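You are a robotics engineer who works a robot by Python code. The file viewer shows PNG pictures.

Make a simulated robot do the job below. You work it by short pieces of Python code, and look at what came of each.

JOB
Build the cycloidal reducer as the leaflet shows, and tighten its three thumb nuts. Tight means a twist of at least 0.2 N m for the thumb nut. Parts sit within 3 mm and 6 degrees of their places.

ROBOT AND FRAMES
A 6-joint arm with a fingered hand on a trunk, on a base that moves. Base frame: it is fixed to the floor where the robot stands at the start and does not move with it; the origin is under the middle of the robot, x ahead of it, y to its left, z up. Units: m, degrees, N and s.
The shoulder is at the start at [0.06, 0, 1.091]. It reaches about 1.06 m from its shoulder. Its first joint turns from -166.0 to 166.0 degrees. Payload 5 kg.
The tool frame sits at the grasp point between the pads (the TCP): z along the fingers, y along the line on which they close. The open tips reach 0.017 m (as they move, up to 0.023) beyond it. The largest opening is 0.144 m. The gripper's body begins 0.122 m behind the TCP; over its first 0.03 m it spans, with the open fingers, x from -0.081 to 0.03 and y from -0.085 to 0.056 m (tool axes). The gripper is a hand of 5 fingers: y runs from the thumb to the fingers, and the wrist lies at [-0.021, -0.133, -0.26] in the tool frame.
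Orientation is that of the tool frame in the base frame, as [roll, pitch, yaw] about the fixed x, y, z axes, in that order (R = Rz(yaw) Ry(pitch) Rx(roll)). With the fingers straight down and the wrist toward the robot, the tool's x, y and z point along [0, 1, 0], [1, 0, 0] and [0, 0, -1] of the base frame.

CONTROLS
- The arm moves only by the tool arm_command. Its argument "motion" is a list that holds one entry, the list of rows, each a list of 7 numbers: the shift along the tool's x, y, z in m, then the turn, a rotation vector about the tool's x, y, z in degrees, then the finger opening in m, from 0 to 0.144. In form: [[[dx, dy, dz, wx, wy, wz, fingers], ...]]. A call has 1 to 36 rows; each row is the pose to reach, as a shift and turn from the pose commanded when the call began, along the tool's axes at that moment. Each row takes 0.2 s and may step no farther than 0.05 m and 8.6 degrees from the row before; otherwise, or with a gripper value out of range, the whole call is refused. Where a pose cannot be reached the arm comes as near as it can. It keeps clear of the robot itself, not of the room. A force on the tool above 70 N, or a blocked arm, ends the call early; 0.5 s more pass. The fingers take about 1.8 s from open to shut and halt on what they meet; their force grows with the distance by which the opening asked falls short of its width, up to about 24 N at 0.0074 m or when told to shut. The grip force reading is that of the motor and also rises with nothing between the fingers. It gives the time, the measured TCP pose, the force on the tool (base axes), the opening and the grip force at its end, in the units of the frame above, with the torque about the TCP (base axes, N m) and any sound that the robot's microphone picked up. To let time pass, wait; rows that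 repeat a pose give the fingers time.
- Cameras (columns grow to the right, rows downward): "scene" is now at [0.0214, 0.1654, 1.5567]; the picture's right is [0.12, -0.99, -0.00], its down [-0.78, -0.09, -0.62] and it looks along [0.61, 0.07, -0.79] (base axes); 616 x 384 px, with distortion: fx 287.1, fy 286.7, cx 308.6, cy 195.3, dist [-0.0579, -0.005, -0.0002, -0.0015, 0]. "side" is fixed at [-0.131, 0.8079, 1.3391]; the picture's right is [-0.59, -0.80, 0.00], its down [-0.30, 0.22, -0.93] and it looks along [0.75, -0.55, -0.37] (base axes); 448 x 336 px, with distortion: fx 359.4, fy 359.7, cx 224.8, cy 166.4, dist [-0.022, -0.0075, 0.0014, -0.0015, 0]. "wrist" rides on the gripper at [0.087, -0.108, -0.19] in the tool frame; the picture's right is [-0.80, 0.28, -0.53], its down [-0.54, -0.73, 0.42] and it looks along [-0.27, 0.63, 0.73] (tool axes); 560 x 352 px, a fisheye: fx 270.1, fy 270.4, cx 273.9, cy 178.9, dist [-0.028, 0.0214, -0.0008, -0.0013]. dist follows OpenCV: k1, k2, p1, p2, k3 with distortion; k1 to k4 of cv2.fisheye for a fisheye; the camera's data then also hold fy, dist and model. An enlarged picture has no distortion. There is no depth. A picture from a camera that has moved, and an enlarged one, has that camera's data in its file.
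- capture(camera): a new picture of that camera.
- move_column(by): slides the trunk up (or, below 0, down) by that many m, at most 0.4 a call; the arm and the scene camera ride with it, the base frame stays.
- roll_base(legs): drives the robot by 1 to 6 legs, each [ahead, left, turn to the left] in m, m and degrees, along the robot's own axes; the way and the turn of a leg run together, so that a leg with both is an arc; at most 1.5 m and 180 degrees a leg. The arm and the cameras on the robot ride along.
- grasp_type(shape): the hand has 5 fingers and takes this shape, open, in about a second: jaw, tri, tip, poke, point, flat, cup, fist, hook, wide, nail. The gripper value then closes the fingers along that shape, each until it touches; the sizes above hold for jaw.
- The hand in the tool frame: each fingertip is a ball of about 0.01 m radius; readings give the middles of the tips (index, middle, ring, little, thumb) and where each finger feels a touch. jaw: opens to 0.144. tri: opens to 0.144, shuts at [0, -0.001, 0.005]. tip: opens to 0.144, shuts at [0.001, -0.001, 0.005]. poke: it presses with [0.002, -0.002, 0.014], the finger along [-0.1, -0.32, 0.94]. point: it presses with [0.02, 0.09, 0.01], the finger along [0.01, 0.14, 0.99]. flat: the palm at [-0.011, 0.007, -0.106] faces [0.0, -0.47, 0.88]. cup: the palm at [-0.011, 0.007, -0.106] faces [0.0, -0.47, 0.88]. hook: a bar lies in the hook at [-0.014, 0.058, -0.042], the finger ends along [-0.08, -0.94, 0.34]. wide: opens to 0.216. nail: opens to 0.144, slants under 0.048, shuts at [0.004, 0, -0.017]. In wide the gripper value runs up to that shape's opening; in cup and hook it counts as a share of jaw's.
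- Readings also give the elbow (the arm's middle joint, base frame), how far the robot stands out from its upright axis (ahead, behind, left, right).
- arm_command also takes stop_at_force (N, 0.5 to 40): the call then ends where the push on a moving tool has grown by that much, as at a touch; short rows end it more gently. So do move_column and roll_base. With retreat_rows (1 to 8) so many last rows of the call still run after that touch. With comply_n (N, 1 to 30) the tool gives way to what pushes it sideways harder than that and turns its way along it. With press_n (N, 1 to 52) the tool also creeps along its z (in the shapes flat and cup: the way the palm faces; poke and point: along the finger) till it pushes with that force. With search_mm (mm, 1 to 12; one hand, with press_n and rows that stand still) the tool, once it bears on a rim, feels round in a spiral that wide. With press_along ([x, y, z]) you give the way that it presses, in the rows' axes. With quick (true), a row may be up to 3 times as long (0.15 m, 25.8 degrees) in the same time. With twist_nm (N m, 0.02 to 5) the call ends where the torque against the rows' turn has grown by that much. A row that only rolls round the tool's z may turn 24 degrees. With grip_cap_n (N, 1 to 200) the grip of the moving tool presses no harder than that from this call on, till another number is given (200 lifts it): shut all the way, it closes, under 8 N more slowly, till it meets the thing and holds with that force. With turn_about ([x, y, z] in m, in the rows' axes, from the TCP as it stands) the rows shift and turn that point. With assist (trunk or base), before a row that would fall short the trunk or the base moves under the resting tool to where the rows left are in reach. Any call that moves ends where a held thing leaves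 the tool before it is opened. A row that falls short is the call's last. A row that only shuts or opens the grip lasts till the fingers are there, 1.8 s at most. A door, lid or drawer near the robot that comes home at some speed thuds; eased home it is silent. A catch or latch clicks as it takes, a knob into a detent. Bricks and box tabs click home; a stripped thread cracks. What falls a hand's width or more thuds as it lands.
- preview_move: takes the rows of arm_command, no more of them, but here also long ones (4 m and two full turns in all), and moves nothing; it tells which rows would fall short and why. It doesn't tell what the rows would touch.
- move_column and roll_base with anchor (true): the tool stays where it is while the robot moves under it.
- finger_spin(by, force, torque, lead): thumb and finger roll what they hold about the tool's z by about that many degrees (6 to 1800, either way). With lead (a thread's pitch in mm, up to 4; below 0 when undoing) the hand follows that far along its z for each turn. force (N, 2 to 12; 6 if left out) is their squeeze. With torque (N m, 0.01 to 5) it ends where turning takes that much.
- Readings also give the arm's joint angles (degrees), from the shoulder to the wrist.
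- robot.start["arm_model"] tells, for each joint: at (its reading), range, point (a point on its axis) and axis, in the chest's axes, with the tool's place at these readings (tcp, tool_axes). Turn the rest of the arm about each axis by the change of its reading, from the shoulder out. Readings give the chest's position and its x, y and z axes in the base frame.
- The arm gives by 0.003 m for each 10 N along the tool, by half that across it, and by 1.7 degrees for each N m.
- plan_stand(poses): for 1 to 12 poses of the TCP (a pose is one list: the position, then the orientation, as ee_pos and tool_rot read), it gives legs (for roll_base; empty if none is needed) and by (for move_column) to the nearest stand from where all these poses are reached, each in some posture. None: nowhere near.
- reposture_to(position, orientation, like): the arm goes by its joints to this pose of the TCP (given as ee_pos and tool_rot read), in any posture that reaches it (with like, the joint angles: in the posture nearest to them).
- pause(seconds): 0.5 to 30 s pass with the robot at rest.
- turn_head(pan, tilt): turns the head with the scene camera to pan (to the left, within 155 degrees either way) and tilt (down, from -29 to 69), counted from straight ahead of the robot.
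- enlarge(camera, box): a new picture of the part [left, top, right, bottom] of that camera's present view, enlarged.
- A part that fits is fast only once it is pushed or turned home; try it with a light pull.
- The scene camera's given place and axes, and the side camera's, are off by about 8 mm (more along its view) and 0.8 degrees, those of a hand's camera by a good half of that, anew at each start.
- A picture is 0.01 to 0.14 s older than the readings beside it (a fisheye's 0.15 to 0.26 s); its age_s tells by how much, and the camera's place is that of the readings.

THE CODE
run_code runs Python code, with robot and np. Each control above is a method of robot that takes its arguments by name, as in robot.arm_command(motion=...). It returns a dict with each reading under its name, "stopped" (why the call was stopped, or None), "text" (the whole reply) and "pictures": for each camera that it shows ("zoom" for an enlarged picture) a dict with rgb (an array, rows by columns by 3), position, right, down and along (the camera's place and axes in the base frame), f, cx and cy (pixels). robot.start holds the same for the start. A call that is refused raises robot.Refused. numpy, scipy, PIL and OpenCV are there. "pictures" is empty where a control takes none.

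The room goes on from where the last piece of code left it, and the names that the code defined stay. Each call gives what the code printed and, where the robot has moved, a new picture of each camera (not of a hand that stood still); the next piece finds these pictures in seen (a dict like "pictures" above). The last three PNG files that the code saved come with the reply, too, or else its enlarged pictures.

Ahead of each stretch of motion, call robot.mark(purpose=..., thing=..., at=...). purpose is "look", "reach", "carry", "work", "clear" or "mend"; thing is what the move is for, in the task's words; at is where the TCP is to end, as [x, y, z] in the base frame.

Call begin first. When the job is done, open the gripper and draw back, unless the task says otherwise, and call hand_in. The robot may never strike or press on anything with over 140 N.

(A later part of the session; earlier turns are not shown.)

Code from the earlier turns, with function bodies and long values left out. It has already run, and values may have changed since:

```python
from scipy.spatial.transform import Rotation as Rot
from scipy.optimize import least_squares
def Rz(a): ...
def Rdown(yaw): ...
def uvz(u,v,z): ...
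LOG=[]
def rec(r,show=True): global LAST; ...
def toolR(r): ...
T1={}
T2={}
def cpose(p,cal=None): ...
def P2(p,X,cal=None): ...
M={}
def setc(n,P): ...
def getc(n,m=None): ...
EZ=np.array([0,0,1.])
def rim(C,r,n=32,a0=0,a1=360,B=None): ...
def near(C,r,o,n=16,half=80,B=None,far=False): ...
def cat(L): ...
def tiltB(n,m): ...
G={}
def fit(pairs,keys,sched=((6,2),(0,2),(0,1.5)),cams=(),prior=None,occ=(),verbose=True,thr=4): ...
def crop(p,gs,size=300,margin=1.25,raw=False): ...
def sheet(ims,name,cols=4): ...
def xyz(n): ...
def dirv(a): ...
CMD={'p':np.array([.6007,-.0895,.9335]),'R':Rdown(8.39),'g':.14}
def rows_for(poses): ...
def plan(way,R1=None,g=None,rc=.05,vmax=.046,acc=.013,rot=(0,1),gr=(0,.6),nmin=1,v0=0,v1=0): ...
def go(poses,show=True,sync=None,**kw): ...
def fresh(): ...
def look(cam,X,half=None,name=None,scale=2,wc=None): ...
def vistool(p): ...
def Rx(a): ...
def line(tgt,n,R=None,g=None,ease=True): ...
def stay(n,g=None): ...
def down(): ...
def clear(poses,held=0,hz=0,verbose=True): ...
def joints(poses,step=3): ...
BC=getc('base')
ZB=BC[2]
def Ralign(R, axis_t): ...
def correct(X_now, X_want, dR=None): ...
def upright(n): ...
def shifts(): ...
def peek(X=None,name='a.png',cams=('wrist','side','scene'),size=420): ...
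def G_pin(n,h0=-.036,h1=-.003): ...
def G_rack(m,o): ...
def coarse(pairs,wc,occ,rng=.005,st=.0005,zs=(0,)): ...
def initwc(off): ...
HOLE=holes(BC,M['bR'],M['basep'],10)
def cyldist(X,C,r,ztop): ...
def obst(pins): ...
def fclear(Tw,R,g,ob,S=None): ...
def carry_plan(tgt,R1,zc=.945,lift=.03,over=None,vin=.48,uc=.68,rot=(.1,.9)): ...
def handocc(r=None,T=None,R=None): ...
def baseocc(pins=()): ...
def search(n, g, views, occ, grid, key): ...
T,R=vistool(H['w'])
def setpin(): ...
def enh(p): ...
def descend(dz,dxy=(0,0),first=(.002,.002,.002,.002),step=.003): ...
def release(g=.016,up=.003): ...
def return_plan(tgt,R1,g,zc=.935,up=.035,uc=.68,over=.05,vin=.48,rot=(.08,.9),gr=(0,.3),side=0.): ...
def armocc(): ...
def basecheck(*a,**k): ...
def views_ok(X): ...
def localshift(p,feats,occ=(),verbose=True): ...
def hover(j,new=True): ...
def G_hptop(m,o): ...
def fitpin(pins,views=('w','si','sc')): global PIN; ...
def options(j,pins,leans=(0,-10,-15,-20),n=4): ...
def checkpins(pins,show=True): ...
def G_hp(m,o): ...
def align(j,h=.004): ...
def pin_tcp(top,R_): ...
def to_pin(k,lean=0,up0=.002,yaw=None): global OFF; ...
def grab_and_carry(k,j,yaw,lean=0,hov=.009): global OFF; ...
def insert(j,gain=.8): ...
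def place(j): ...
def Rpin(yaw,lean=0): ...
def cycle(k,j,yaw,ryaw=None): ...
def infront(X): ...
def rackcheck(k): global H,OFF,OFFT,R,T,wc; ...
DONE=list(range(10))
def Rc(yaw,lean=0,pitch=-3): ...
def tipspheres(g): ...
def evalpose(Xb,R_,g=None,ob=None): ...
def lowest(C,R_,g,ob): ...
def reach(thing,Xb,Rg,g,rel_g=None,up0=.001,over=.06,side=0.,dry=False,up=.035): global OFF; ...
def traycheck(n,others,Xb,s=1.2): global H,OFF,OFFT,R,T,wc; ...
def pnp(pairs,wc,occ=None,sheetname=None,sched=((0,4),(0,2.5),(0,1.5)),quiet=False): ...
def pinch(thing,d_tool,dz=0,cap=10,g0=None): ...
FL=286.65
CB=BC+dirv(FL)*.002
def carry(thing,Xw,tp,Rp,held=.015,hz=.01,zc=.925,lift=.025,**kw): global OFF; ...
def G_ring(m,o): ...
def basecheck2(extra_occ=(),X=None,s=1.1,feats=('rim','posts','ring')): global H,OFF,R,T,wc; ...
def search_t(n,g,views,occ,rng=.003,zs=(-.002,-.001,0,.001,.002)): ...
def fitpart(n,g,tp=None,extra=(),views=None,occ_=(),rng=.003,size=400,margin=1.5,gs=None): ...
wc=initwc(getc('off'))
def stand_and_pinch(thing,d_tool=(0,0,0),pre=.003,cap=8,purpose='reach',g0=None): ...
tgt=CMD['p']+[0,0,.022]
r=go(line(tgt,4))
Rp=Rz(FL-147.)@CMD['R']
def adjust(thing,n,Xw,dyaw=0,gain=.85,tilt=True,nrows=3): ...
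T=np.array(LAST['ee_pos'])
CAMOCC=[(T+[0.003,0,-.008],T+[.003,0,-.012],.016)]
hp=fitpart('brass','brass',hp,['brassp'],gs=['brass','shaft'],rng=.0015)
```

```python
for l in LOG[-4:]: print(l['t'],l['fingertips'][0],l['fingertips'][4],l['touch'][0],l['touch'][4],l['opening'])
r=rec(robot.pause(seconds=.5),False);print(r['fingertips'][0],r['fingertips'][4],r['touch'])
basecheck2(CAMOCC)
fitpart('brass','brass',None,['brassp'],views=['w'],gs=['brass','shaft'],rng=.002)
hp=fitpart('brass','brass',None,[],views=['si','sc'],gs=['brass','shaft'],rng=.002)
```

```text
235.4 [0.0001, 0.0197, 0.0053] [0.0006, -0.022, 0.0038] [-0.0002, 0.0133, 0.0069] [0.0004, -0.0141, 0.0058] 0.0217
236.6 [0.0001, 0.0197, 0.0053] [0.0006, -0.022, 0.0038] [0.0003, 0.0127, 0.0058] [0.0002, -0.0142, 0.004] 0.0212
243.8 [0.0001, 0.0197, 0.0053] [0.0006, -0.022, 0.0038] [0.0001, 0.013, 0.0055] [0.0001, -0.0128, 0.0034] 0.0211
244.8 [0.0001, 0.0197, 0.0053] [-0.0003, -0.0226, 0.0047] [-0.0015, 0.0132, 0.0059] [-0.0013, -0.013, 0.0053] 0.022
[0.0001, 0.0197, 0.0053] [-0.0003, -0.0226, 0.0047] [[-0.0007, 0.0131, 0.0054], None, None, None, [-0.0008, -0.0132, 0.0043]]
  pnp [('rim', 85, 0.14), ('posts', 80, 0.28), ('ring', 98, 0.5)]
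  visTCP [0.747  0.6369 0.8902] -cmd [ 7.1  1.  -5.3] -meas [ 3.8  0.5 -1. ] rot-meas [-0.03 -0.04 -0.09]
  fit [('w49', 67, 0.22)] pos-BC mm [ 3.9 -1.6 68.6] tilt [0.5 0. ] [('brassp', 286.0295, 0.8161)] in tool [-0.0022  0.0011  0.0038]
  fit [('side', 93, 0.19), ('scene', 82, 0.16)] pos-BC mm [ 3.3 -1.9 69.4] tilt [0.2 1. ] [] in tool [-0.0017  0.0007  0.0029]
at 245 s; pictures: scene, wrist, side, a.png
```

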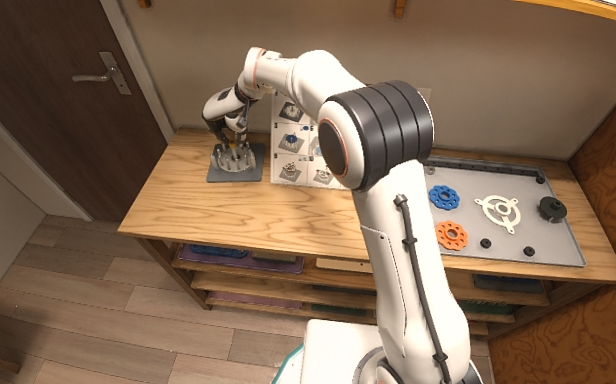

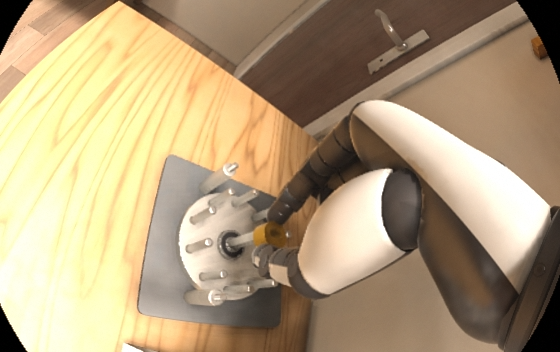

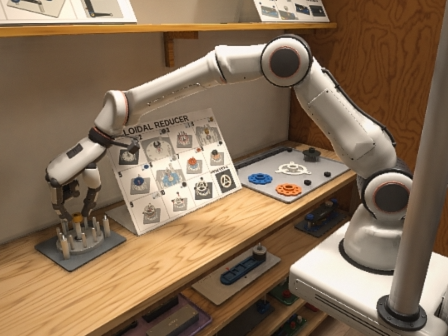

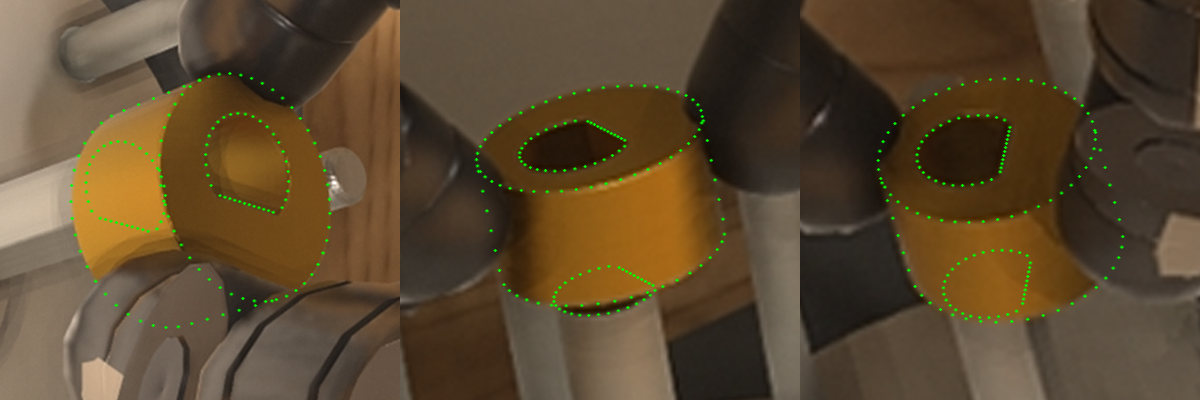

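```python
M['brassty']*=.6
adjust('brass cam','brass',CB+EZ*(.0504+.016+.0022),0.3,gain=.95,nrows=2)
basecheck2(CAMOCC);M['brassp']=FL
hp=fitpart('brass','brass',hp,[],views=['si','sc'],gs=['brass','shaft'],rng=.002)
```

```text
None [-1.6, 0.1, -0.3] [[0.0009, 0.0134, 0.0042], None, None, None, [-0.0004, -0.0132, 0.0039]] 0.023
  pnp [('rim', 86, 0.15), ('posts', 82, 0.18), ('ring', 96, 0.45)]
  visTCP [0.744  0.6374 0.889 ] -cmd [ 6.8  1.5 -5.6] -meas [ 4.1  1.6 -1.4] rot-meas [ 0.11 -0.11 -0.07]
  fit [('side', 93, 0.15), ('scene', 85, 0.18)] pos-BC mm [ 0.1 -1.9 68.6] tilt [-0.4 -0.5] [] in tool [-0.0015  0.0002  0.0025]
at 246 s; pictures: scene, wrist, side, a.png
```

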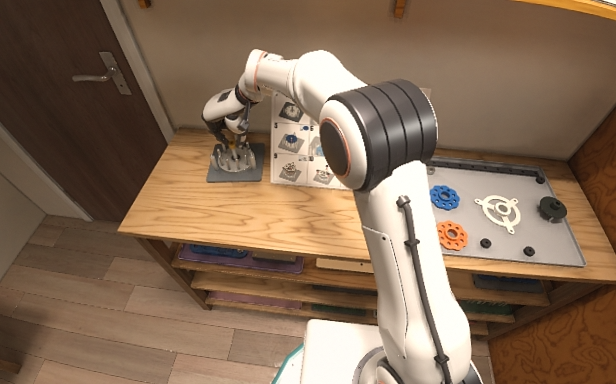

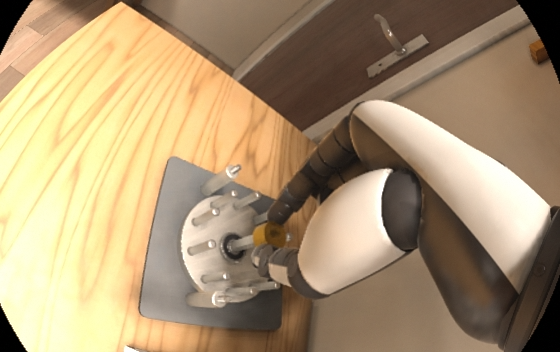

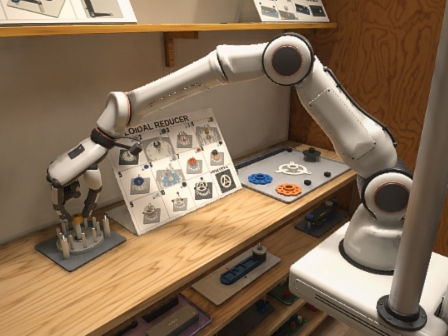

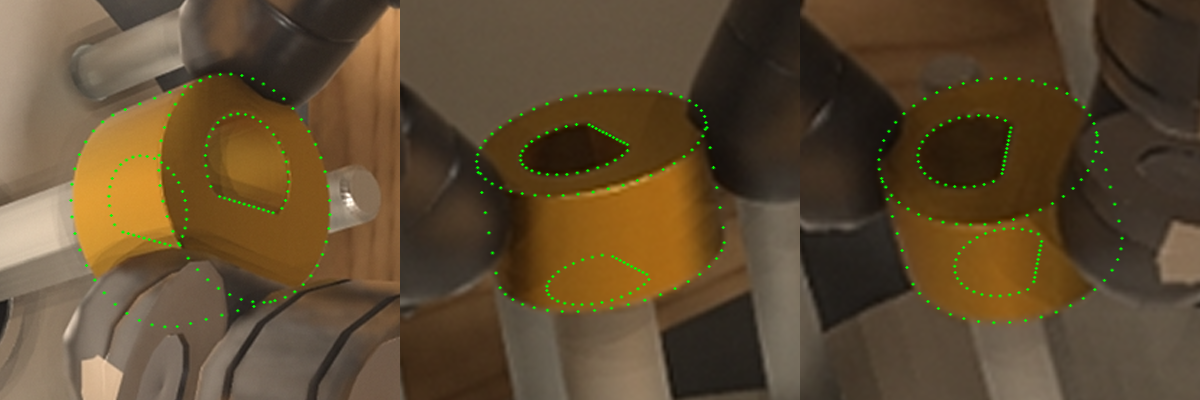

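```python
z0=LAST['ee_pos'][2]
robot.mark(purpose='work',thing='brass cam',at=[float(x) for x in CMD['p']-[0,0,.039]])
r=go(descend(.039,(.0002,0),first=(.0012,.0012,.0012,.0015,.002,.003),step=.005),stop_at_force=3);print(z0-r['ee_pos'][2])
peek(BC+[0,0,.035],size=400)
```

```text
{'stopped': "stopped in row 11: the force on the tool changed by as much as was asked; the commanded pose now lies on the row's line, as far along as the tool got", 'ee_pos': [0.7403, 0.6361, 0.8638], 'tool_rot': [177.4, 9.0, 178.4], 'contact_force': [0.9, -2.2, -0.1], 'moment': [-0.07, 0.0, 0.0], 'opening': 0.0239, 'grasp_force': 8.1, 'joint angles': [-31.7, 36.1, 0.0, 80.0, 29.9, 43.1, -90.3]}
   n 12 meas-cmd mm [0. 0. 0.] rot [-0.33 -0.24 -0.12] tips [0.0013, 0.0187, 0.0045] [-0.0004, -0.0224, 0.0037] {'touch': [[0.0013, 0.0118, 0.0048], None, None, None, [0.0002, -0.0143, 0.0033]], "joints allow a turn about the tool's z of": [20.0, -50.0], 'stopped in row 11': "the force on the tool changed by as much as was asked; the commanded pose now lies on the row's line, as far along as the tool got"}
0.026599999999999957
at 249 s; pictures: scene, wrist, side, a.png
```

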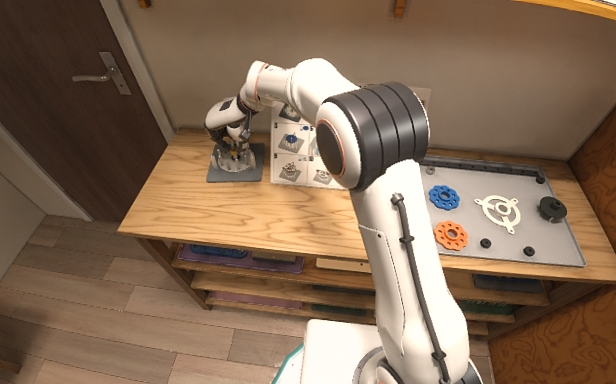

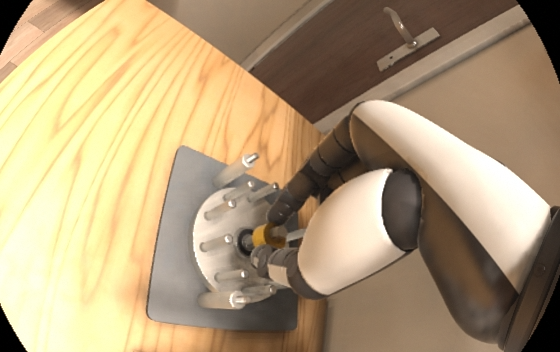

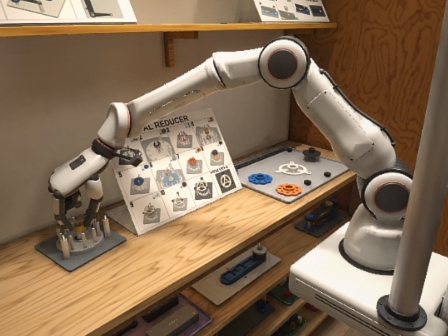

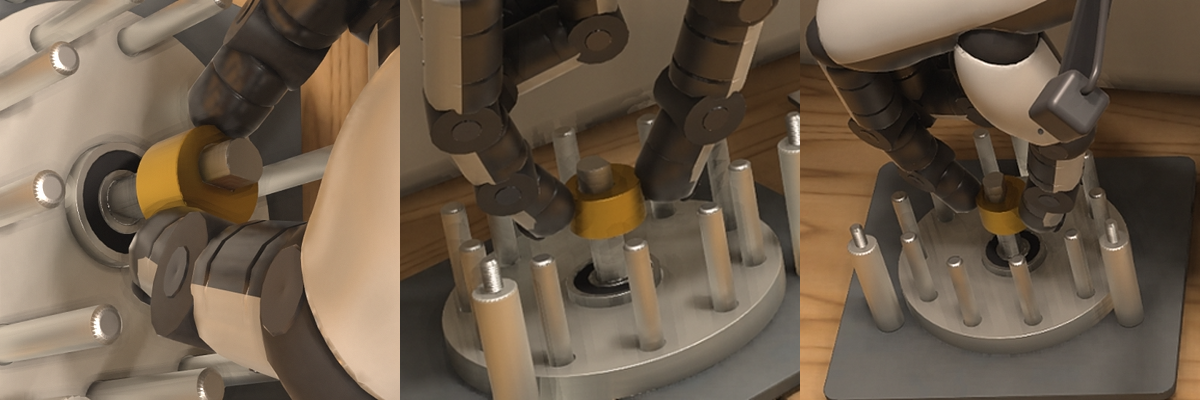

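```python
CMD['p']=np.array([.7374,.6359,.8638])
def go(poses,show=True,sync=None,**kw):
    p0=CMD['p'].copy();r=robot.arm_command(motion=[rows_for(poses)],**kw);rec(r,False);m=np.array(r['ee_pos'])
    CMD['p'],CMD['R'],CMD['g']=np.array(poses[-1][0],float),poses[-1][1],poses[-1][2];st=r['stopped'] or ''
    if 'now lies on the row' in st:
        k=int(st.split('row ')[1].split(':')[0])-1;a=p0 if k==0 else poses[k-1][0];b=poses[k][0];d=b-a
        CMD['p']=a+d*((m-a)@d)/max(d@d,1e-12);CMD['R']=poses[k][1];CMD['g']=poses[k][2]
    elif 'now the measured' in st: CMD['p']=m;CMD['R']=toolR(r)
    elif 'press_n' in kw: CMD['p'][2]=m[2]
    elif st or 'comply_n' in kw: CMD['p']=m
    if show: print(st[:70],r['ee_pos'],r['tool_rot'],'F',r['contact_force'],'M',r['moment'],'open',r['opening'],r['grasp_force'],'meas-cmd',np.round((m-CMD['p'])*1e3,1),r.get('touch'),r.get('sound'))
    return r
robot.mark(purpose='work',thing='brass cam',at=[float(x) for x in CMD['p']-[0,0,.009]])
r=go(descend(.009,(.0003,-.0008),first=(.003,)),stop_at_force=3.5)
robot.mark(purpose='clear',thing='brass cam',at=[float(x) for x in CMD['p']])
r=go(stay(3,.032))
peek(BC+[0,0,.025],size=400)
```

```text
[0.7405, 0.6366, 0.8562] [177.2, 9.1, 178.3] F [1.9, 0.3, -0.5] M [0.0, 0.0, -0.01] open 0.0242 8.3 meas-cmd [2.8 1.5 1.4] [[-0.0003, 0.0117, 0.0058], None, None, None, [-0.0009, -0.0132, 0.0033]] None
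 [0.7399, 0.6345, 0.8544] [177.2, 9.1, 178.3] F [-0.1, 0.5, -0.8] M [0.02, 0.0, -0.02] open 0.0327 0.1 meas-cmd [ 2.2 -0.6 -0.4] None None
at 252 s; pictures: scene, wrist, side, a.png
```

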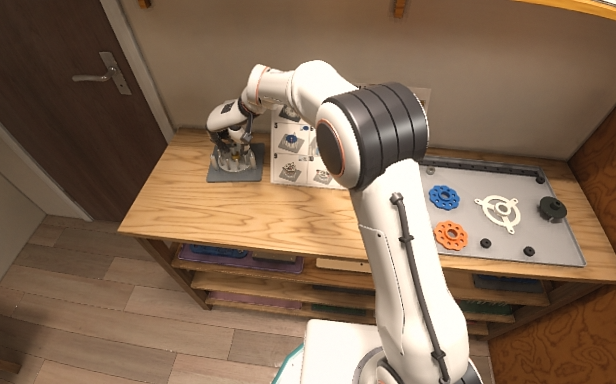

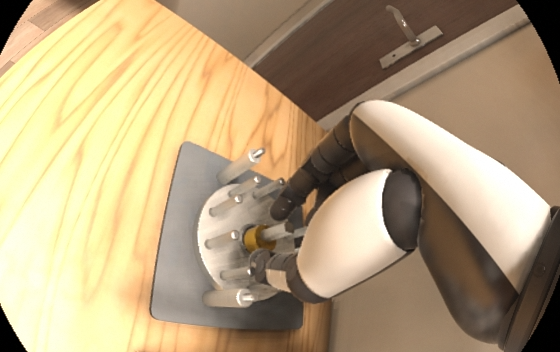

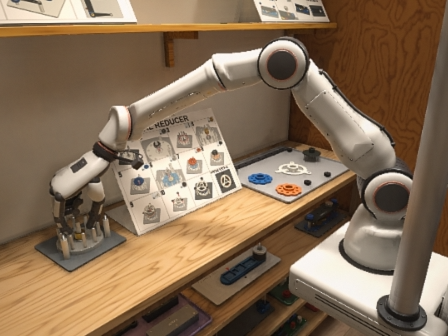

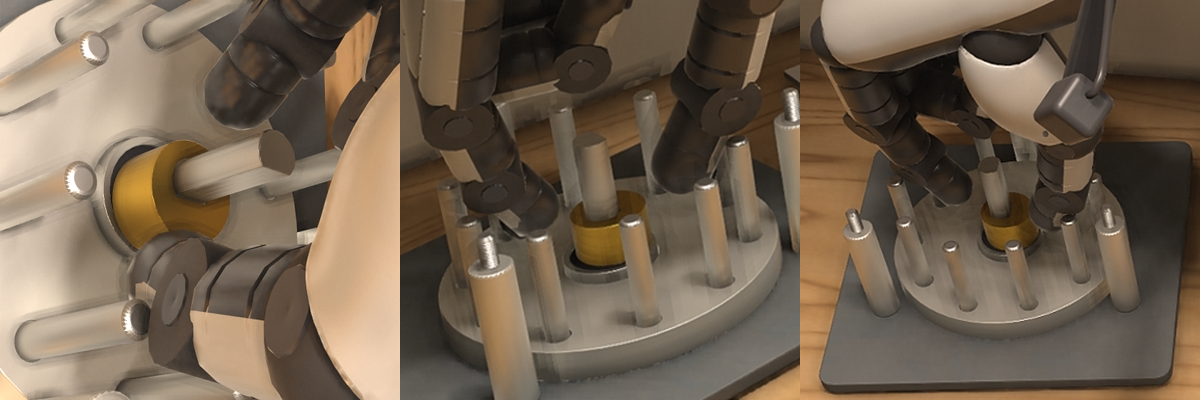

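```python
def cyc(n=180,cl=0.):
    t=np.linspace(0,2*np.pi,n,endpoint=False);z=.048*np.exp(1j*t)-.002*np.exp(10j*t);dz=1j*(.048*np.exp(1j*t)-.02*np.exp(10j*t))
    p=z-(.004+cl)*(-1j*dz/np.abs(dz));return p,dz/np.abs(dz)   # a valley lies at angle 0
M.update(dcl=.0003,bluev=0.,orangev=0.,dth=.008)
def G_disc(n,hub=True):
    def f(m,o):
        C=getc(n,m);B=tiltB(n,m);p,d=cyc(144,m['dcl']);rot=np.exp(1j*np.radians(m[n+'p']+m[n+'v']));p=p*rot;d=d*rot
        X=C+np.c_[p.real,p.imag,0*p.real]@B.T;Xn=X+np.c_[d.real,d.imag,0*d.real]@B.T*1e-4
        L=[(X,Xn)]+[rim(C+B@dirv(m[n+'p']+40*k)*m['dR'],m['dr'],16,B=B) for k in range(9)]
        Tp=C+B[:,2]*m['hubh'];L+=[rim(Tp,m['hubri'],40,B=B),near(Tp,m['hubro'],o,20,B=B)]
        return cat(L)
    return f
G['blueH']=G['blue'];G['orangeH']=G['orange'];G['blue']=G_disc('blue');G['orange']=G_disc('orange')
for n,p in(('blue',T2['wr1']),('orange',T2['wr2'])):
    H={'w':p};search(n,n,['w'],[],[{n+'v':v} for v in np.arange(0,40,1.)],None);print(n,M[n+'v'])
M['bluevp']=M['bluev'];M['orangevp']=M['orangev']
fit([(T2['wr1'],'blue'),(T2['wr2'],'orange'),(T1['wr2'],'orange'),(T2['sc1'],'orange'),(T1['sc0'],'blue')],['dcl','hubro'],sched=((0,3),(0,1.5)))
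print(M['bluep'],M['orangep'])
sheet([crop(T2['wr1'],'blue',450,1.05),crop(T2['wr2'],'orange',450,1.05)],'a.png')
```

```text
blue 0.0
orange 20.0
dcl=0.0005(0.0000) hubro=0.0189(0.0000)
  res [('w2', 'blue', 344, 0.17), ('w2', 'orange', 348, 0.16), ('w1', 'orange', 348, 0.13), ('scene', 'orange', 348, 0.07), ('scene', 'blue', 318, 0.09)]
15.620506500594562 5.8695098468574
at 252 s; pictures: a.png
```

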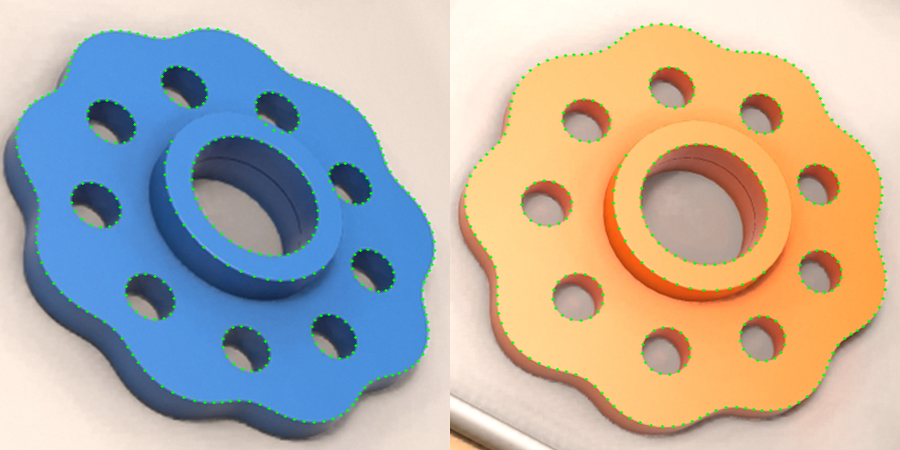

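```python
OFFT=np.array([.004,-.002,-.002]);OFF=OFFT.copy();LASTTHING='brass cam'
NM=np.array([.002,-.001,-.0063])   # middle between the nail ends
Rg=Rdown(23.6)@Rx(-1);Cb=getc('blue')
tgt=Cb+[0,0,.006]-Rg@NM-OFF;pre=tgt+[0,0,.075]
p0=CMD['p'];pl=plan([p0+[0,0,.04],uvz(.68,.48,.935),uvz(.68,-.08,.92),pre],Rg,.06,rc=[.015,.18,.15],rot=(.08,.9),acc=.011,gr=(.2,.9))
c=clear(pl[2:]);Q=joints(pl);assert c>.012
robot.mark(purpose='reach',thing='blue disc',at=[float(x) for x in tgt])
r=go(pl)
r=rec(robot.grasp_type(shape='nail'),False);CMD['g']=.14
pl=plan([tgt],Rg,.0475,vmax=.014,acc=.005,gr=(0,.7));print(len(pl))
r=go(pl+[pl[-1]]);print(r['fingertips'][0],r['fingertips'][4])
AIM=NM
e=traycheck('blue',['steel','orange','rack'],Cb,s=1.6)
a=look('side',BC+[0,0,.03],1);b=look('scene',BC+[0,0,.03],1)
setc('brass',CB+EZ*.020);M.update(brasstx=0,brassty=0,brassp=FL)
fit([(a,'brass'),(b,'brass')],xyz('brass'),sched=((2,2),(0,1.5)),occ=baseocc(DONE)[1:]+[(BC+[0,0,.026],BC+[0,0,.047],.0062)]);print((getc('brass')-CB)*1e3)
sheet([crop(H['w'],'blue',400,1.1),crop(a,'brass',400,3),crop(b,'brass',400,3)],'a.png')
```

```text
clear leaflet 0.050 (row 0, sphere 32) wall 0.101 right 0.346
J6 min 32, J4 80..136, max step [6. 7. 9. 2. 4. 5.] err 0.0 end [ 31.   7. 117.  36.  43. -92.]
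 [0.7643, -0.0101, 0.8877] [178.6, 0.0, 113.5] F [0.4, 0.8, -0.6] M [0.01, -0.02, -0.04] open 0.0582 0.0 meas-cmd [-0.6  0.   0.6] None None
8
 [0.7652, -0.0101, 0.8133] [178.7, 0.1, 113.5] F [-1.1, 0.3, 0.4] M [-0.01, 0.0, -0.03] open 0.045 0.1 meas-cmd [0.3 0.  1.2] None None
[0.0015, 0.0337, -0.016] [0.0023, -0.0351, -0.0181]
  pnp [('blue', 195, 0.17), ('steel', 73, 0.29), ('rack', 24, 0.42), ('rack', 23, 0.48), ('rack', 35, 0.12)]
  visTCP [ 0.768  -0.0109  0.8121] -cmd [ 3.1 -0.7 -0. ] -meas [ 2.8 -0.8 -1.2] rot-meas [ 0.   -0.19  0.01]
  to go (tool, mm) [-1.5  0.2  8. ]
brassx=0.7468(0.0001) brassy=0.6377(0.0000) brassz=0.8383(0.0001)
  res [('side', 'brass', 76, 0.26), ('scene', 'brass', 86, 0.31)]
[ 0.3281  0.0807 20.183 ]
at 260 s; pictures: scene, wrist, side, a.png
```

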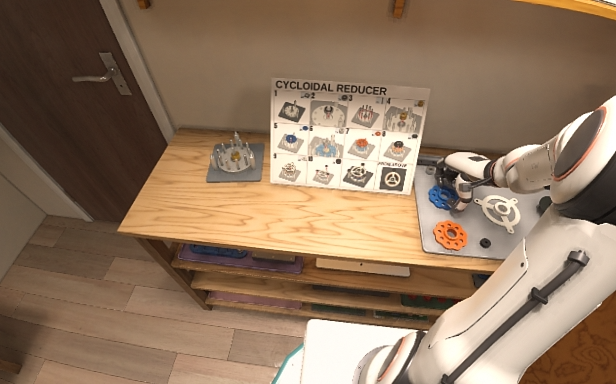

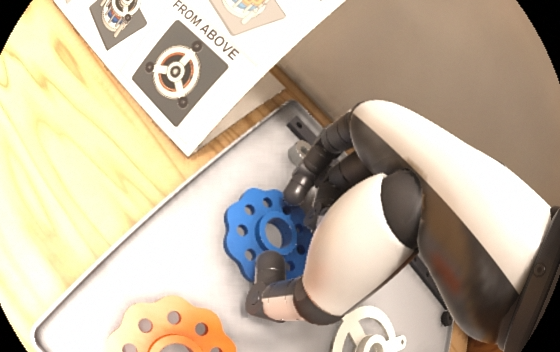

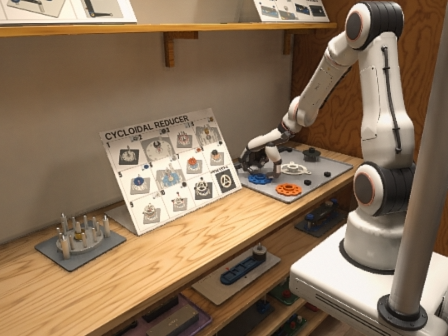

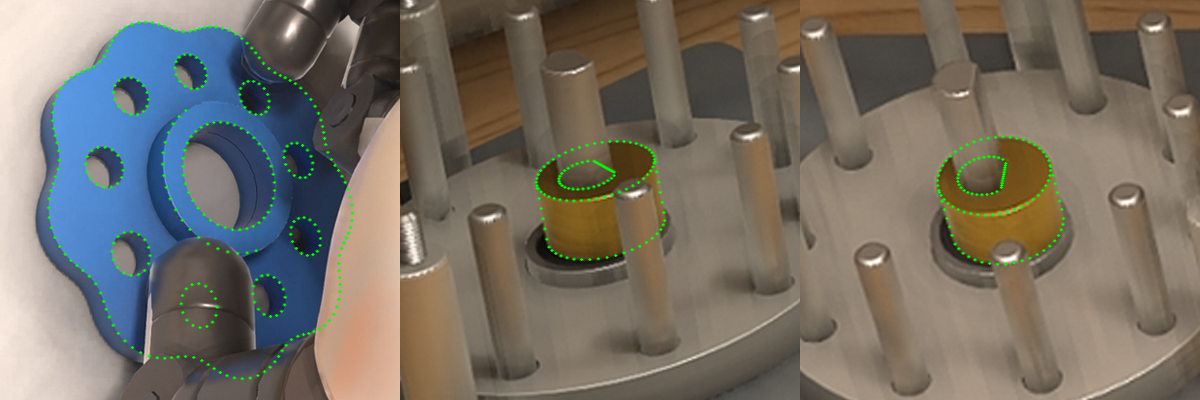

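```python
def stand_and_pinch(thing,d_tool=(0,0,0),pre=.003,cap=8,purpose='reach',g0=None,pn=2.5):
    tgt=CMD['p']+CMD['R']@np.array(d_tool)-[0,0,pre]
    robot.mark(purpose=purpose,thing=thing,at=[float(x) for x in tgt-[0,0,.002]])
    go(line(tgt,2,g=g0),show=False)
    r=go(stay(3),press_n=pn,press_along=down(),show=False);print('stand',r['ee_pos'],r['contact_force'],r.get('touch'))
    r=go(stay(2,0.),press_n=pn,press_along=down(),grip_cap_n=cap,show=False)
    print('grip',r['ee_pos'],r['opening'],r['grasp_force'],r['contact_force'],r.get('touch'),r['fingertips'][0],r['fingertips'][4]);return r
r=stand_and_pinch('blue disc',[-.0016,.0002,0],.005,6,pn=3)
tgt=CMD['p']+[0,0,.022]
robot.mark(purpose='carry',thing='blue disc',at=[float(x) for x in tgt])
r=go(line(tgt,4));print(r['fingertips'][0],r['fingertips'][4])
peek(np.array(r['ee_pos'])+[0,0,.005],size=400)
```

```text
stand [0.7674, -0.0112, 0.8066] [0.6, 0.1, 4.3] [[0.0061, 0.0286, -0.0047], None, None, None, [-0.0006, -0.0325, -0.0073]]
grip [0.767, -0.0111, 0.8051] 0.038 5.7 [-1.5, -0.3, 1.1] [[0.0048, 0.0203, -0.0109], None, None, None, [0.0035, -0.0254, -0.0096]] [0.0023, 0.0289, -0.018] [0.0036, -0.0288, -0.0183]
 [0.7667, -0.0115, 0.8265] [178.6, 0.2, 113.5] F [0.1, -0.3, -0.3] M [0.03, -0.05, 0.0] open 0.0323 5.3 meas-cmd [ 1.   0.  -0.6] [[0.0018, 0.0192, -0.0105], None, None, None, [0.0044, -0.0175, -0.0141]] None
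[0.0027, 0.0261, -0.0165] [0.0021, -0.0271, -0.0189]
at 264 s; pictures: scene, wrist, side, a.png
```

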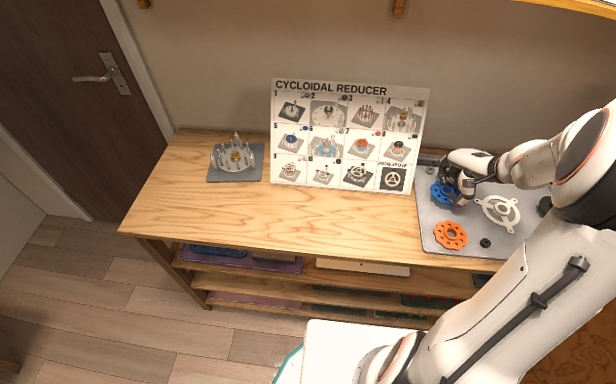

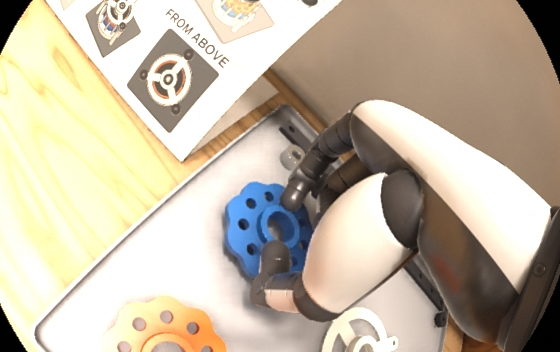

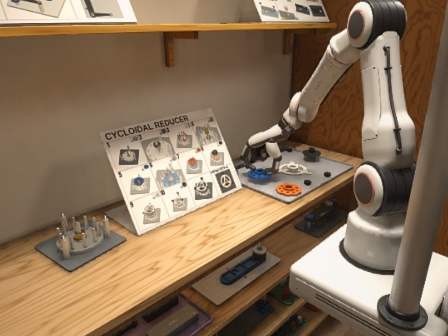

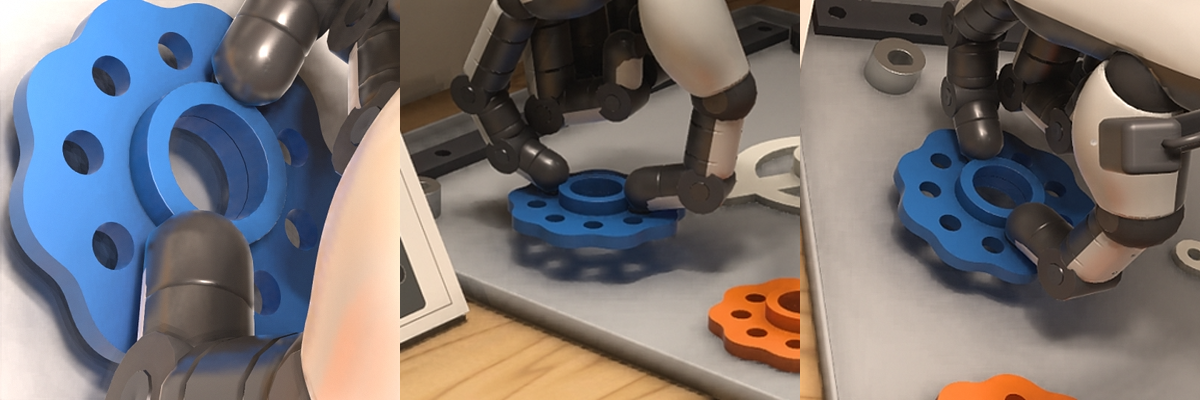

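```python
def liftcheck(n,others,tp,extra,s=1.6,g=None,rng=.003):
    global H,wc,T,R,OFF
    fresh();wc=initwc(getc('off'));T=np.array(LAST['ee_pos'])+getc('off');R=toolR(LAST);X=T+R@np.array(tp)
    H={'w':look('wrist',X,s,wc=wc),'si':look('side',X,1),'sc':look('scene',X,1)}
    prs=[(look('wrist',getc(k),1.5,wc=wc),k) for k in others if infront(getc(k))]
    if prs: T,R=pnp(prs,wc)
    else: T,R=vistool(H['w'])
    M[n+'tx']=M[n+'ty']=0
    return fitpart(n,g or n,tp,extra,margin=1.1,rng=rng)
def held(n,ang): return R.T@(getc(n)-T),R.T@tiltB(n,M)@Rz(M[ang])
def toolfor(hB,ang): return Rz(ang)@hB.T
hp=liftcheck('blue',['orange','cover'],[.002,-.001,-.0055],['bluep'])
hp,hB=held('blue','bluep');Rp=toolfor(hB,46.65);print(Rot.from_matrix(Rdown(54.65).T@Rp).as_rotvec(degrees=True))
```

```text
fit [('w52', 185, 0.21), ('side', 242, 0.38), ('scene', 138, 0.79)] pos-BC mm [  22.4 -648.3   12.9] tilt [0.7 0.2] [('bluep', 15.7429, 0.0454)] in tool [ 0.0037  0.0003 -0.0058]
[-2.255  -0.4061  0.3003]
at 264 s; pictures: a.png
```

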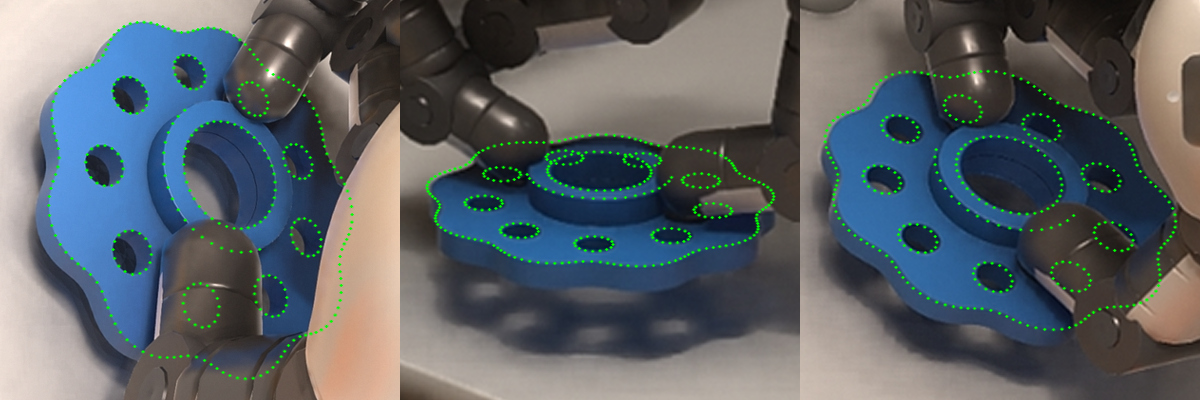

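```python
OFFB=np.array([.0045,.0012,-.003])
def carry(thing,Xw,tp,Rp,held=.015,hz=.01,zc=.925,lift=.025,gentle=False,**kw):
    global OFF
    OFF=OFFB.copy();tgt=Xw-Rp@np.array(tp)-OFF
    pl=carry_plan(tgt,Rp,zc=zc,lift=lift,**kw);c=clear(pl[1:],held,hz);Q=joints(pl);assert c>.012 and Q[:,4].min()>12 and Q[:,6].max()<1
    robot.mark(purpose='carry',thing=thing,at=[float(x) for x in tgt])
    r=go(pl+[pl[-1]]*2);assert not r['stopped']
    setc('off',[.003,.0012,-.001])
carry('blue disc',CB+EZ*(.040+.008+.007),hp,Rp,held=.046,hz=0,zc=.915,lift=.012,over=.908)
def discocc(z,r=.046):
    return [(BC+[0,0,z]+dirv(a)*.030,BC+[0,0,z]+dirv(a+40)*.030,.016) for a in range(0,360,40)]
basecheck2(discocc(.052),s=1.7,X=BC+[0,0,.05]);M.update(bluep=46.65,bluetx=0,bluety=0)
hp=fitpart('blue','blue',hp,['bluep'],margin=1.15,occ_=baseocc()[1:]);print((CB-BC)*1e3)
```

```text
clear leaflet 0.034 (row 21, sphere 3) wall 0.062 right 0.348
J6 min 23, J4 84..137, max step [7. 6. 9. 4. 3. 8.] err 0.0 end [-35.  33.  85.   8.  29. -30.]
 [0.7462, 0.6343, 0.8686] [177.7, 0.8, 144.2] F [-0.4, -0.7, -0.6] M [0.01, 0.0, 0.02] open 0.03 3.4 meas-cmd [ 1.3  0.1 -1.8] [[0.0011, 0.0185, -0.0069], None, None, None, [-0.0023, -0.0182, -0.0069]] None
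  pnp [('rim', 56, 0.14), ('posts', 62, 0.22), ('ring', 52, 0.69)]
  visTCP [0.7487 0.6357 0.8673] -cmd [ 3.8  1.5 -3.1] -meas [ 2.5  1.4 -1.3] rot-meas [ 0.05  0.04 -0.02]
  fit [('w53', 49, 0.66), ('side', 133, 0.67), ('scene', 62, 0.69)] pos-BC mm [-2.9 -3.4 53.4] tilt [-0.5  1.8] [('bluep', 46.0546, 0.1087)] in tool [ 0.0049 -0.0028 -0.0045]
[ 0.573  -1.9161  0.    ]
at 270 s; pictures: scene, wrist, side, a.png
```

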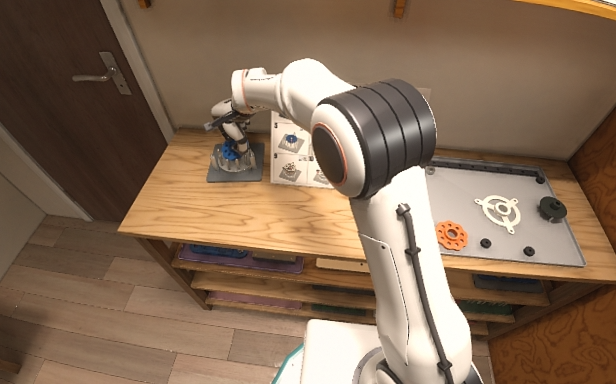

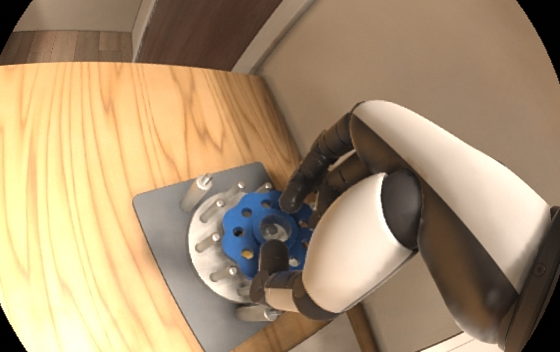

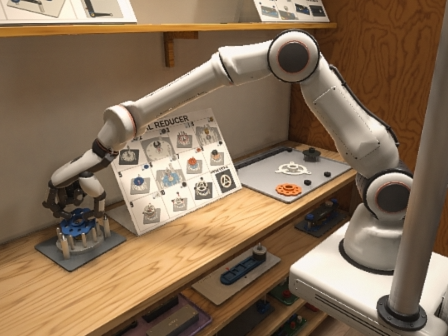

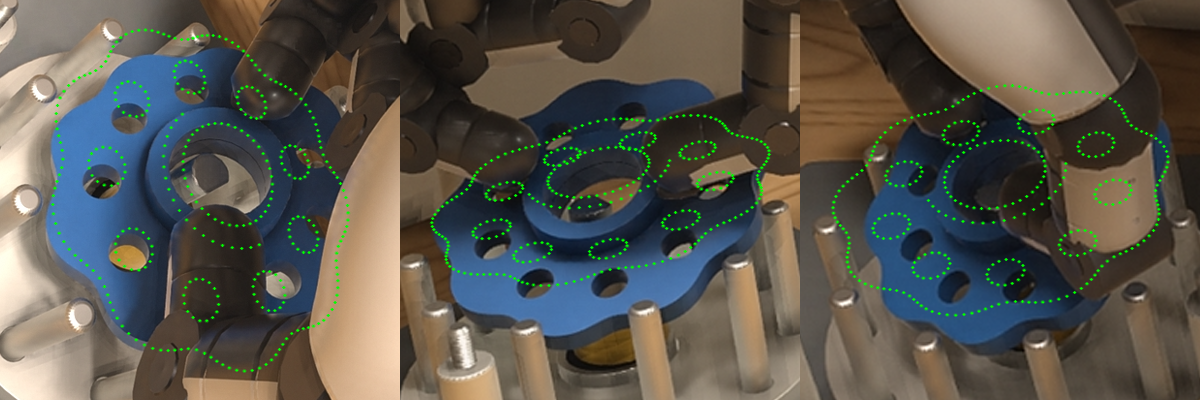

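```python
print(LAST['fingertips'][0],LAST['fingertips'][4])
occ=[(a,b,r*.9) for a,b,r in handocc(T=T,R=R)]+baseocc()[1:]
def gridpose(n,g,views,occ,tilts,rng,st,dps=(0,),ang=None):
    C=getc(n);a=np.arange(-rng,rng+1e-9,st);grid=[]
    for tx,ty in tilts:
        for dp in dps:
            for x in a:
                for y in a:
                    for z in a:
                        d={n+'x':C[0]+x,n+'y':C[1]+y,n+'z':C[2]+z,n+'tx':tx,n+'ty':ty}
                        if ang: d[ang]=M[ang]+dp
                        grid.append(d)
    search(n,g,views,occ,grid,None)
# start from holes picked in the wrist and side views
pw=np.array([(190,88),(127,120),(100,185),(127,257),(283,287)]);ps=np.array([(495,244),(536,283),(609,283),(678,245),(633,117)])
def uncrop(p,g,pts,size=400,margin=1.15):
    X=G[g](M,cpose(p)[0])[0];a=P2(p,X);c=(a.max(0)+a.min(0))/2;h=(a.max(0)-a.min(0)).max()/2*margin+4;s=size/(2*h)
    return (np.array(pts)-size/2)/s+c
uw=uncrop(H['w'],'blue',pw);us=uncrop(H['si'],'blue',ps-[400,0])
hc=lambda m:np.array([getc('blue',m)+tiltB('blue',m)@dirv(m['bluep']+40*k)*m['dR'] for k in range(9)])
iw=[np.argmin(np.linalg.norm(P2(H['w'],hc(M))-u,axis=1)) for u in uw];print(iw)
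ks=xyz('blue')+['bluetx','bluety','bluep']
def f(x):
    m=dict(M);m.update(zip(ks,x));h=hc(m)
    return np.r_[(P2(H['w'],h[iw])-uw).ravel(),[np.linalg.norm(P2(H['si'],h)-u,axis=1).min() for u in us]]
x0=np.array([M[k] for k in ks]);x0[3:5]=np.tan(np.radians(18))*(R@[1,0,0])[:2]
s=least_squares(f,x0,x_scale=[.001]*3+[.02,.02,1]);M.update(zip(ks,s.x));print(s.x,s.fun)
hp=fitpart('blue','blue',None,['bluep'],margin=1.15,occ_=baseocc()[1:],rng=.001)
print(R.T@tiltB('blue',M)[:,2])
def discgap(n):
    X=G[n](M,BC+EZ)[0][:144];B=tiltB(n,M);out=[]
    for j in range(10):
        d=min(cyldist(X-B[:,2]*t,HOLE[j],.004,ZB+.04).min() for t in(0,.004,.008));out.append(round(d*1e3,1))
    return out,(X-B[:,2]*.008)[:,2].min()-ZB
print(discgap('blue'))
```

```text
[0.0026, 0.0245, -0.016] [0.0031, -0.0256, -0.0177]
[np.int64(1), np.int64(2), np.int64(3), np.int64(4), np.int64(6)]
[ 0.7463  0.6359  0.8681 -0.3644  0.2192 42.1473] [ 0.6537  1.6102  0.7679 -1.268   0.4    -1.4287  0.8192  0.2192 -2.223  -1.8234  0.5291  0.9865  2.2998  2.7279  0.6835]
  fit [('w53', 145, 0.65), ('side', 263, 0.17), ('scene', 153, 0.42)] pos-BC mm [ 1.2 -3.1 50.1] tilt [-20.4  14.3] [('bluep', 41.5256, 0.0651)] in tool [ 0.0018 -0.0003 -0.001 ]
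[ 0.3867  0.0327 -0.9216]
([np.float64(15.0), np.float64(6.2), np.float64(4.0), np.float64(4.6), np.float64(5.3), np.float64(4.0), np.float64(2.3), np.float64(3.9), np.float64(14.6), np.float64(19.3)], np.float64(0.02462786045137877))
at 270 s; pictures: a.png
```

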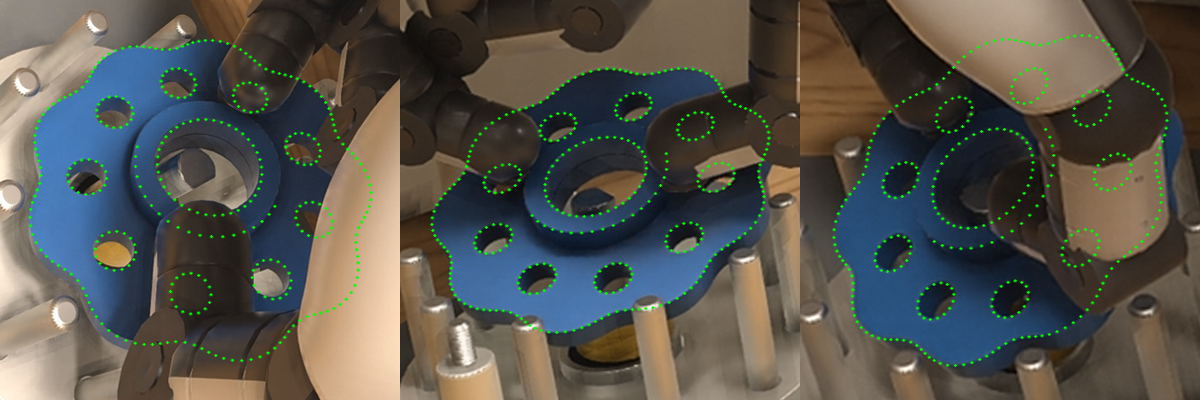

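```python
def levelphase(n,ang):
    Bn=tiltB(n,M);a=Bn[:,2];v=np.cross(a,EZ);Rl=Rot.from_rotvec(v/np.linalg.norm(v)*np.arccos(a[2])).as_matrix();d=Rl@Bn@dirv(M[ang])
    return np.degrees(np.arctan2(d[1],d[0])),Rl
ph,Rl=levelphase('blue','bluep');piv=T+R@[-.0006,0,-.007];Cl=piv+Rl@(getc('blue')-piv);print(ph,(Cl-CB)*1e3,R.T@(Cl-CB)*1e3)
want=CB+R[:,0]*.0012
p1,R1=correct(Cl,np.r_[want[:2],Cl[2]],Rz(46.65-ph))
# where the tilted disc would pass the pins on the way down
m0=dict(M);dRz=Rz(46.65-ph);C1=np.r_[want[:2],Cl[2]]+dRz@(getc('blue')-Cl);a=dRz@tiltB('blue',M)[:,2];d=dRz@tiltB('blue',M)@dirv(M['bluep'])
M.update(bluetx=a[0]/a[2],bluety=a[1]/a[2]);d=tiltB('blue',M).T@d;M['bluep']=np.degrees(np.arctan2(d[1],d[0]))
for dz in(0,.004,.008,.012,.015):
    setc('blue',C1-[0,0,dz]);print(dz,[float(x) for x in discgap('blue')[0]])
M.update(m0)
```

```text
43.89234897524546 [-1.2182  0.0482 51.5484] [  0.3476   1.4114 -51.5423]
0 [15.5, 6.9, 2.6, 3.7, 5.2, 4.7, 3.7, 3.2, 14.1, 19.4]
0.004 [11.6, 3.6, 1.9, 3.7, 5.2, 4.7, 2.5, 0.2, 10.1, 15.4]
0.008 [7.9, 0.7, 1.4, 3.7, 5.2, 4.7, 2.5, 0.2, 6.3, 11.4]
0.012 [4.1, 0.6, 1.4, 3.7, 5.2, 4.7, 2.5, 0.2, 2.4, 7.4]
0.015 [1.5, 0.5, 1.4, 3.7, 5.2, 4.7, 2.5, 0.2, -0.7, 4.4]
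at 270 s; pictures: none, as the robot has not moved
```

```python
import inspect
tgt=p1-[0,0,.012]
poses=line(tgt,4,R1)
# lateral and yaw correction done within the first half
poses=[(CMD['p']+(p1-CMD['p'])*a-[0,0,dz],CMD['R']@Rot.from_rotvec(Rot.from_matrix(CMD['R'].T@R1).as_rotvec()*a).as_matrix(),0.) for a,dz in[(.5,.001),(1,.004),(1,.008),(1,.011),(1,.012),(1,.012)]]
robot.mark(purpose='carry',thing='blue disc',at=[float(x) for x in tgt])
r=go(poses,stop_at_force=4)
peek(BC+[0,0,.035])
```

```text
[0.7476, 0.6344, 0.8565] [177.9, 0.9, 146.8] F [0.2, 1.1, -0.5] M [0.01, 0.0, -0.01] open 0.0301 2.9 meas-cmd [ 2.3 -0.6 -1.9] [[0.001, 0.0194, -0.006], None, None, None, [-0.0021, -0.0175, -0.0073]] None
at 271 s; pictures: scene, wrist, side, a.png
```

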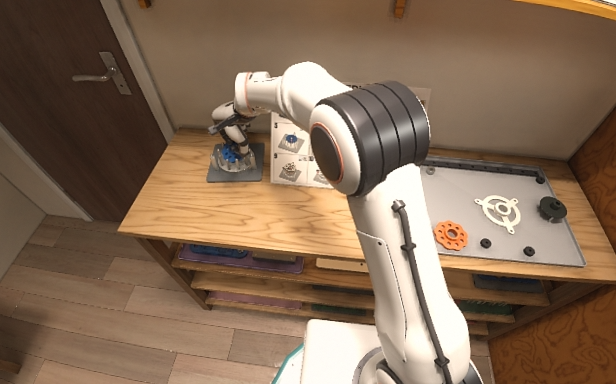

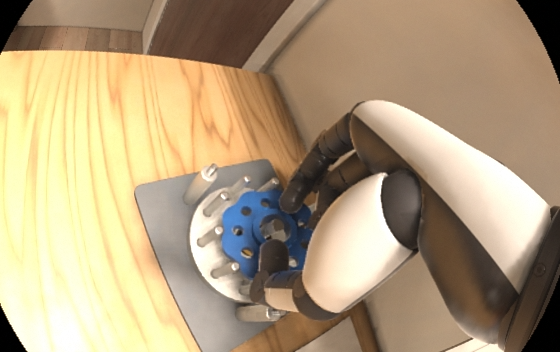

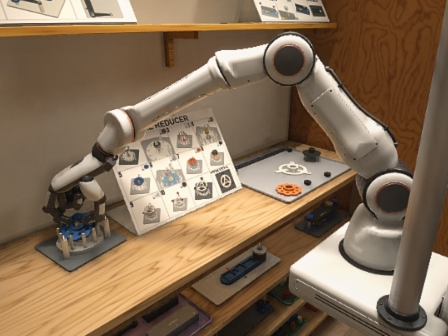

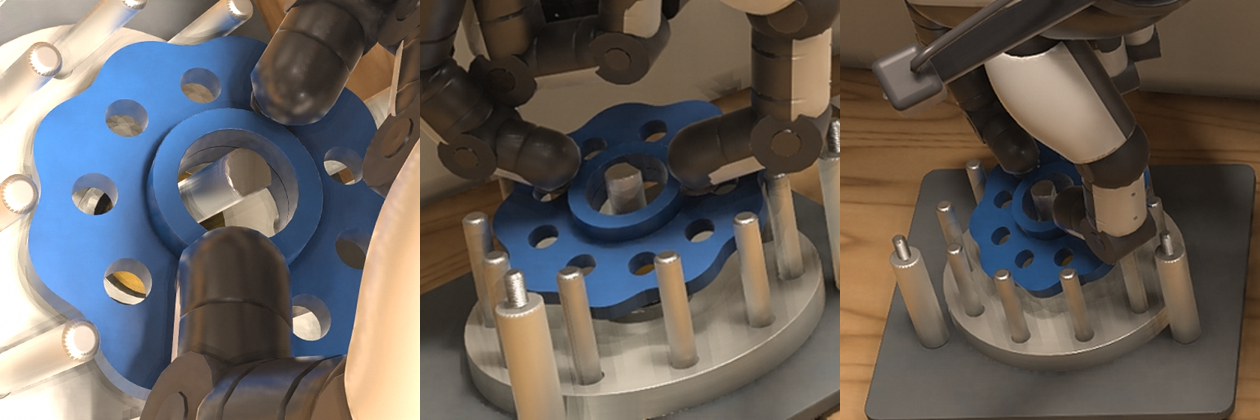

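```python
hp_old=R.T@(getc('blue')-T);print(hp_old,M['bluep'],M['bluetx'],M['bluety'])
Xo=getc('blue')-[0,0,.012]
def discocc_t(n):
    C=getc(n);B=tiltB(n,M);return [(C+B@dirv(a)*.03-B[:,2]*.004,C+B@dirv(a+60)*.03-B[:,2]*.004,.014) for a in range(0,360,60)]
setc('blue',Xo)
basecheck2(discocc_t('blue'),X=Xo,s=1.6)
M['bluep']+=2.76
hp=fitpart('blue','blue',hp_old,['bluep'],views=['w','si','sc'],occ_=baseocc(DONE),margin=1.1)
print(discgap('blue'),levelphase('blue','bluep')[0],OFF)
```

```text
[ 0.0018 -0.0003 -0.001 ] 41.525645177422305 -0.3553772040935996 0.25040671649701796
  pnp [('rim', 60, 0.17), ('posts', 58, 0.3), ('ring', 71, 0.63)]
  visTCP [0.7508 0.6358 0.8559] -cmd [ 5.6  0.8 -2.5] -meas [ 3.2  1.4 -0.6] rot-meas [ 0.06  0.09 -0.03]
  fit [('w54', 176, 0.28), ('side', 234, 0.15), ('scene', 151, 0.2)] pos-BC mm [ 3.2 -2.  37.4] tilt [-17.8  11.7] [('bluep', 45.1811, 0.0467)] in tool [0.0025 0.0005 0.0003]
([np.float64(1.3), np.float64(-0.8), np.float64(0.9), np.float64(3.5), np.float64(5.3), np.float64(5.4), np.float64(4.0), np.float64(0.8), np.float64(0.1), np.float64(4.4)], np.float64(0.014067893263767894)) 46.90391613731569 [ 0.0056  0.0008 -0.0025]
at 271 s; pictures: a.png
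```

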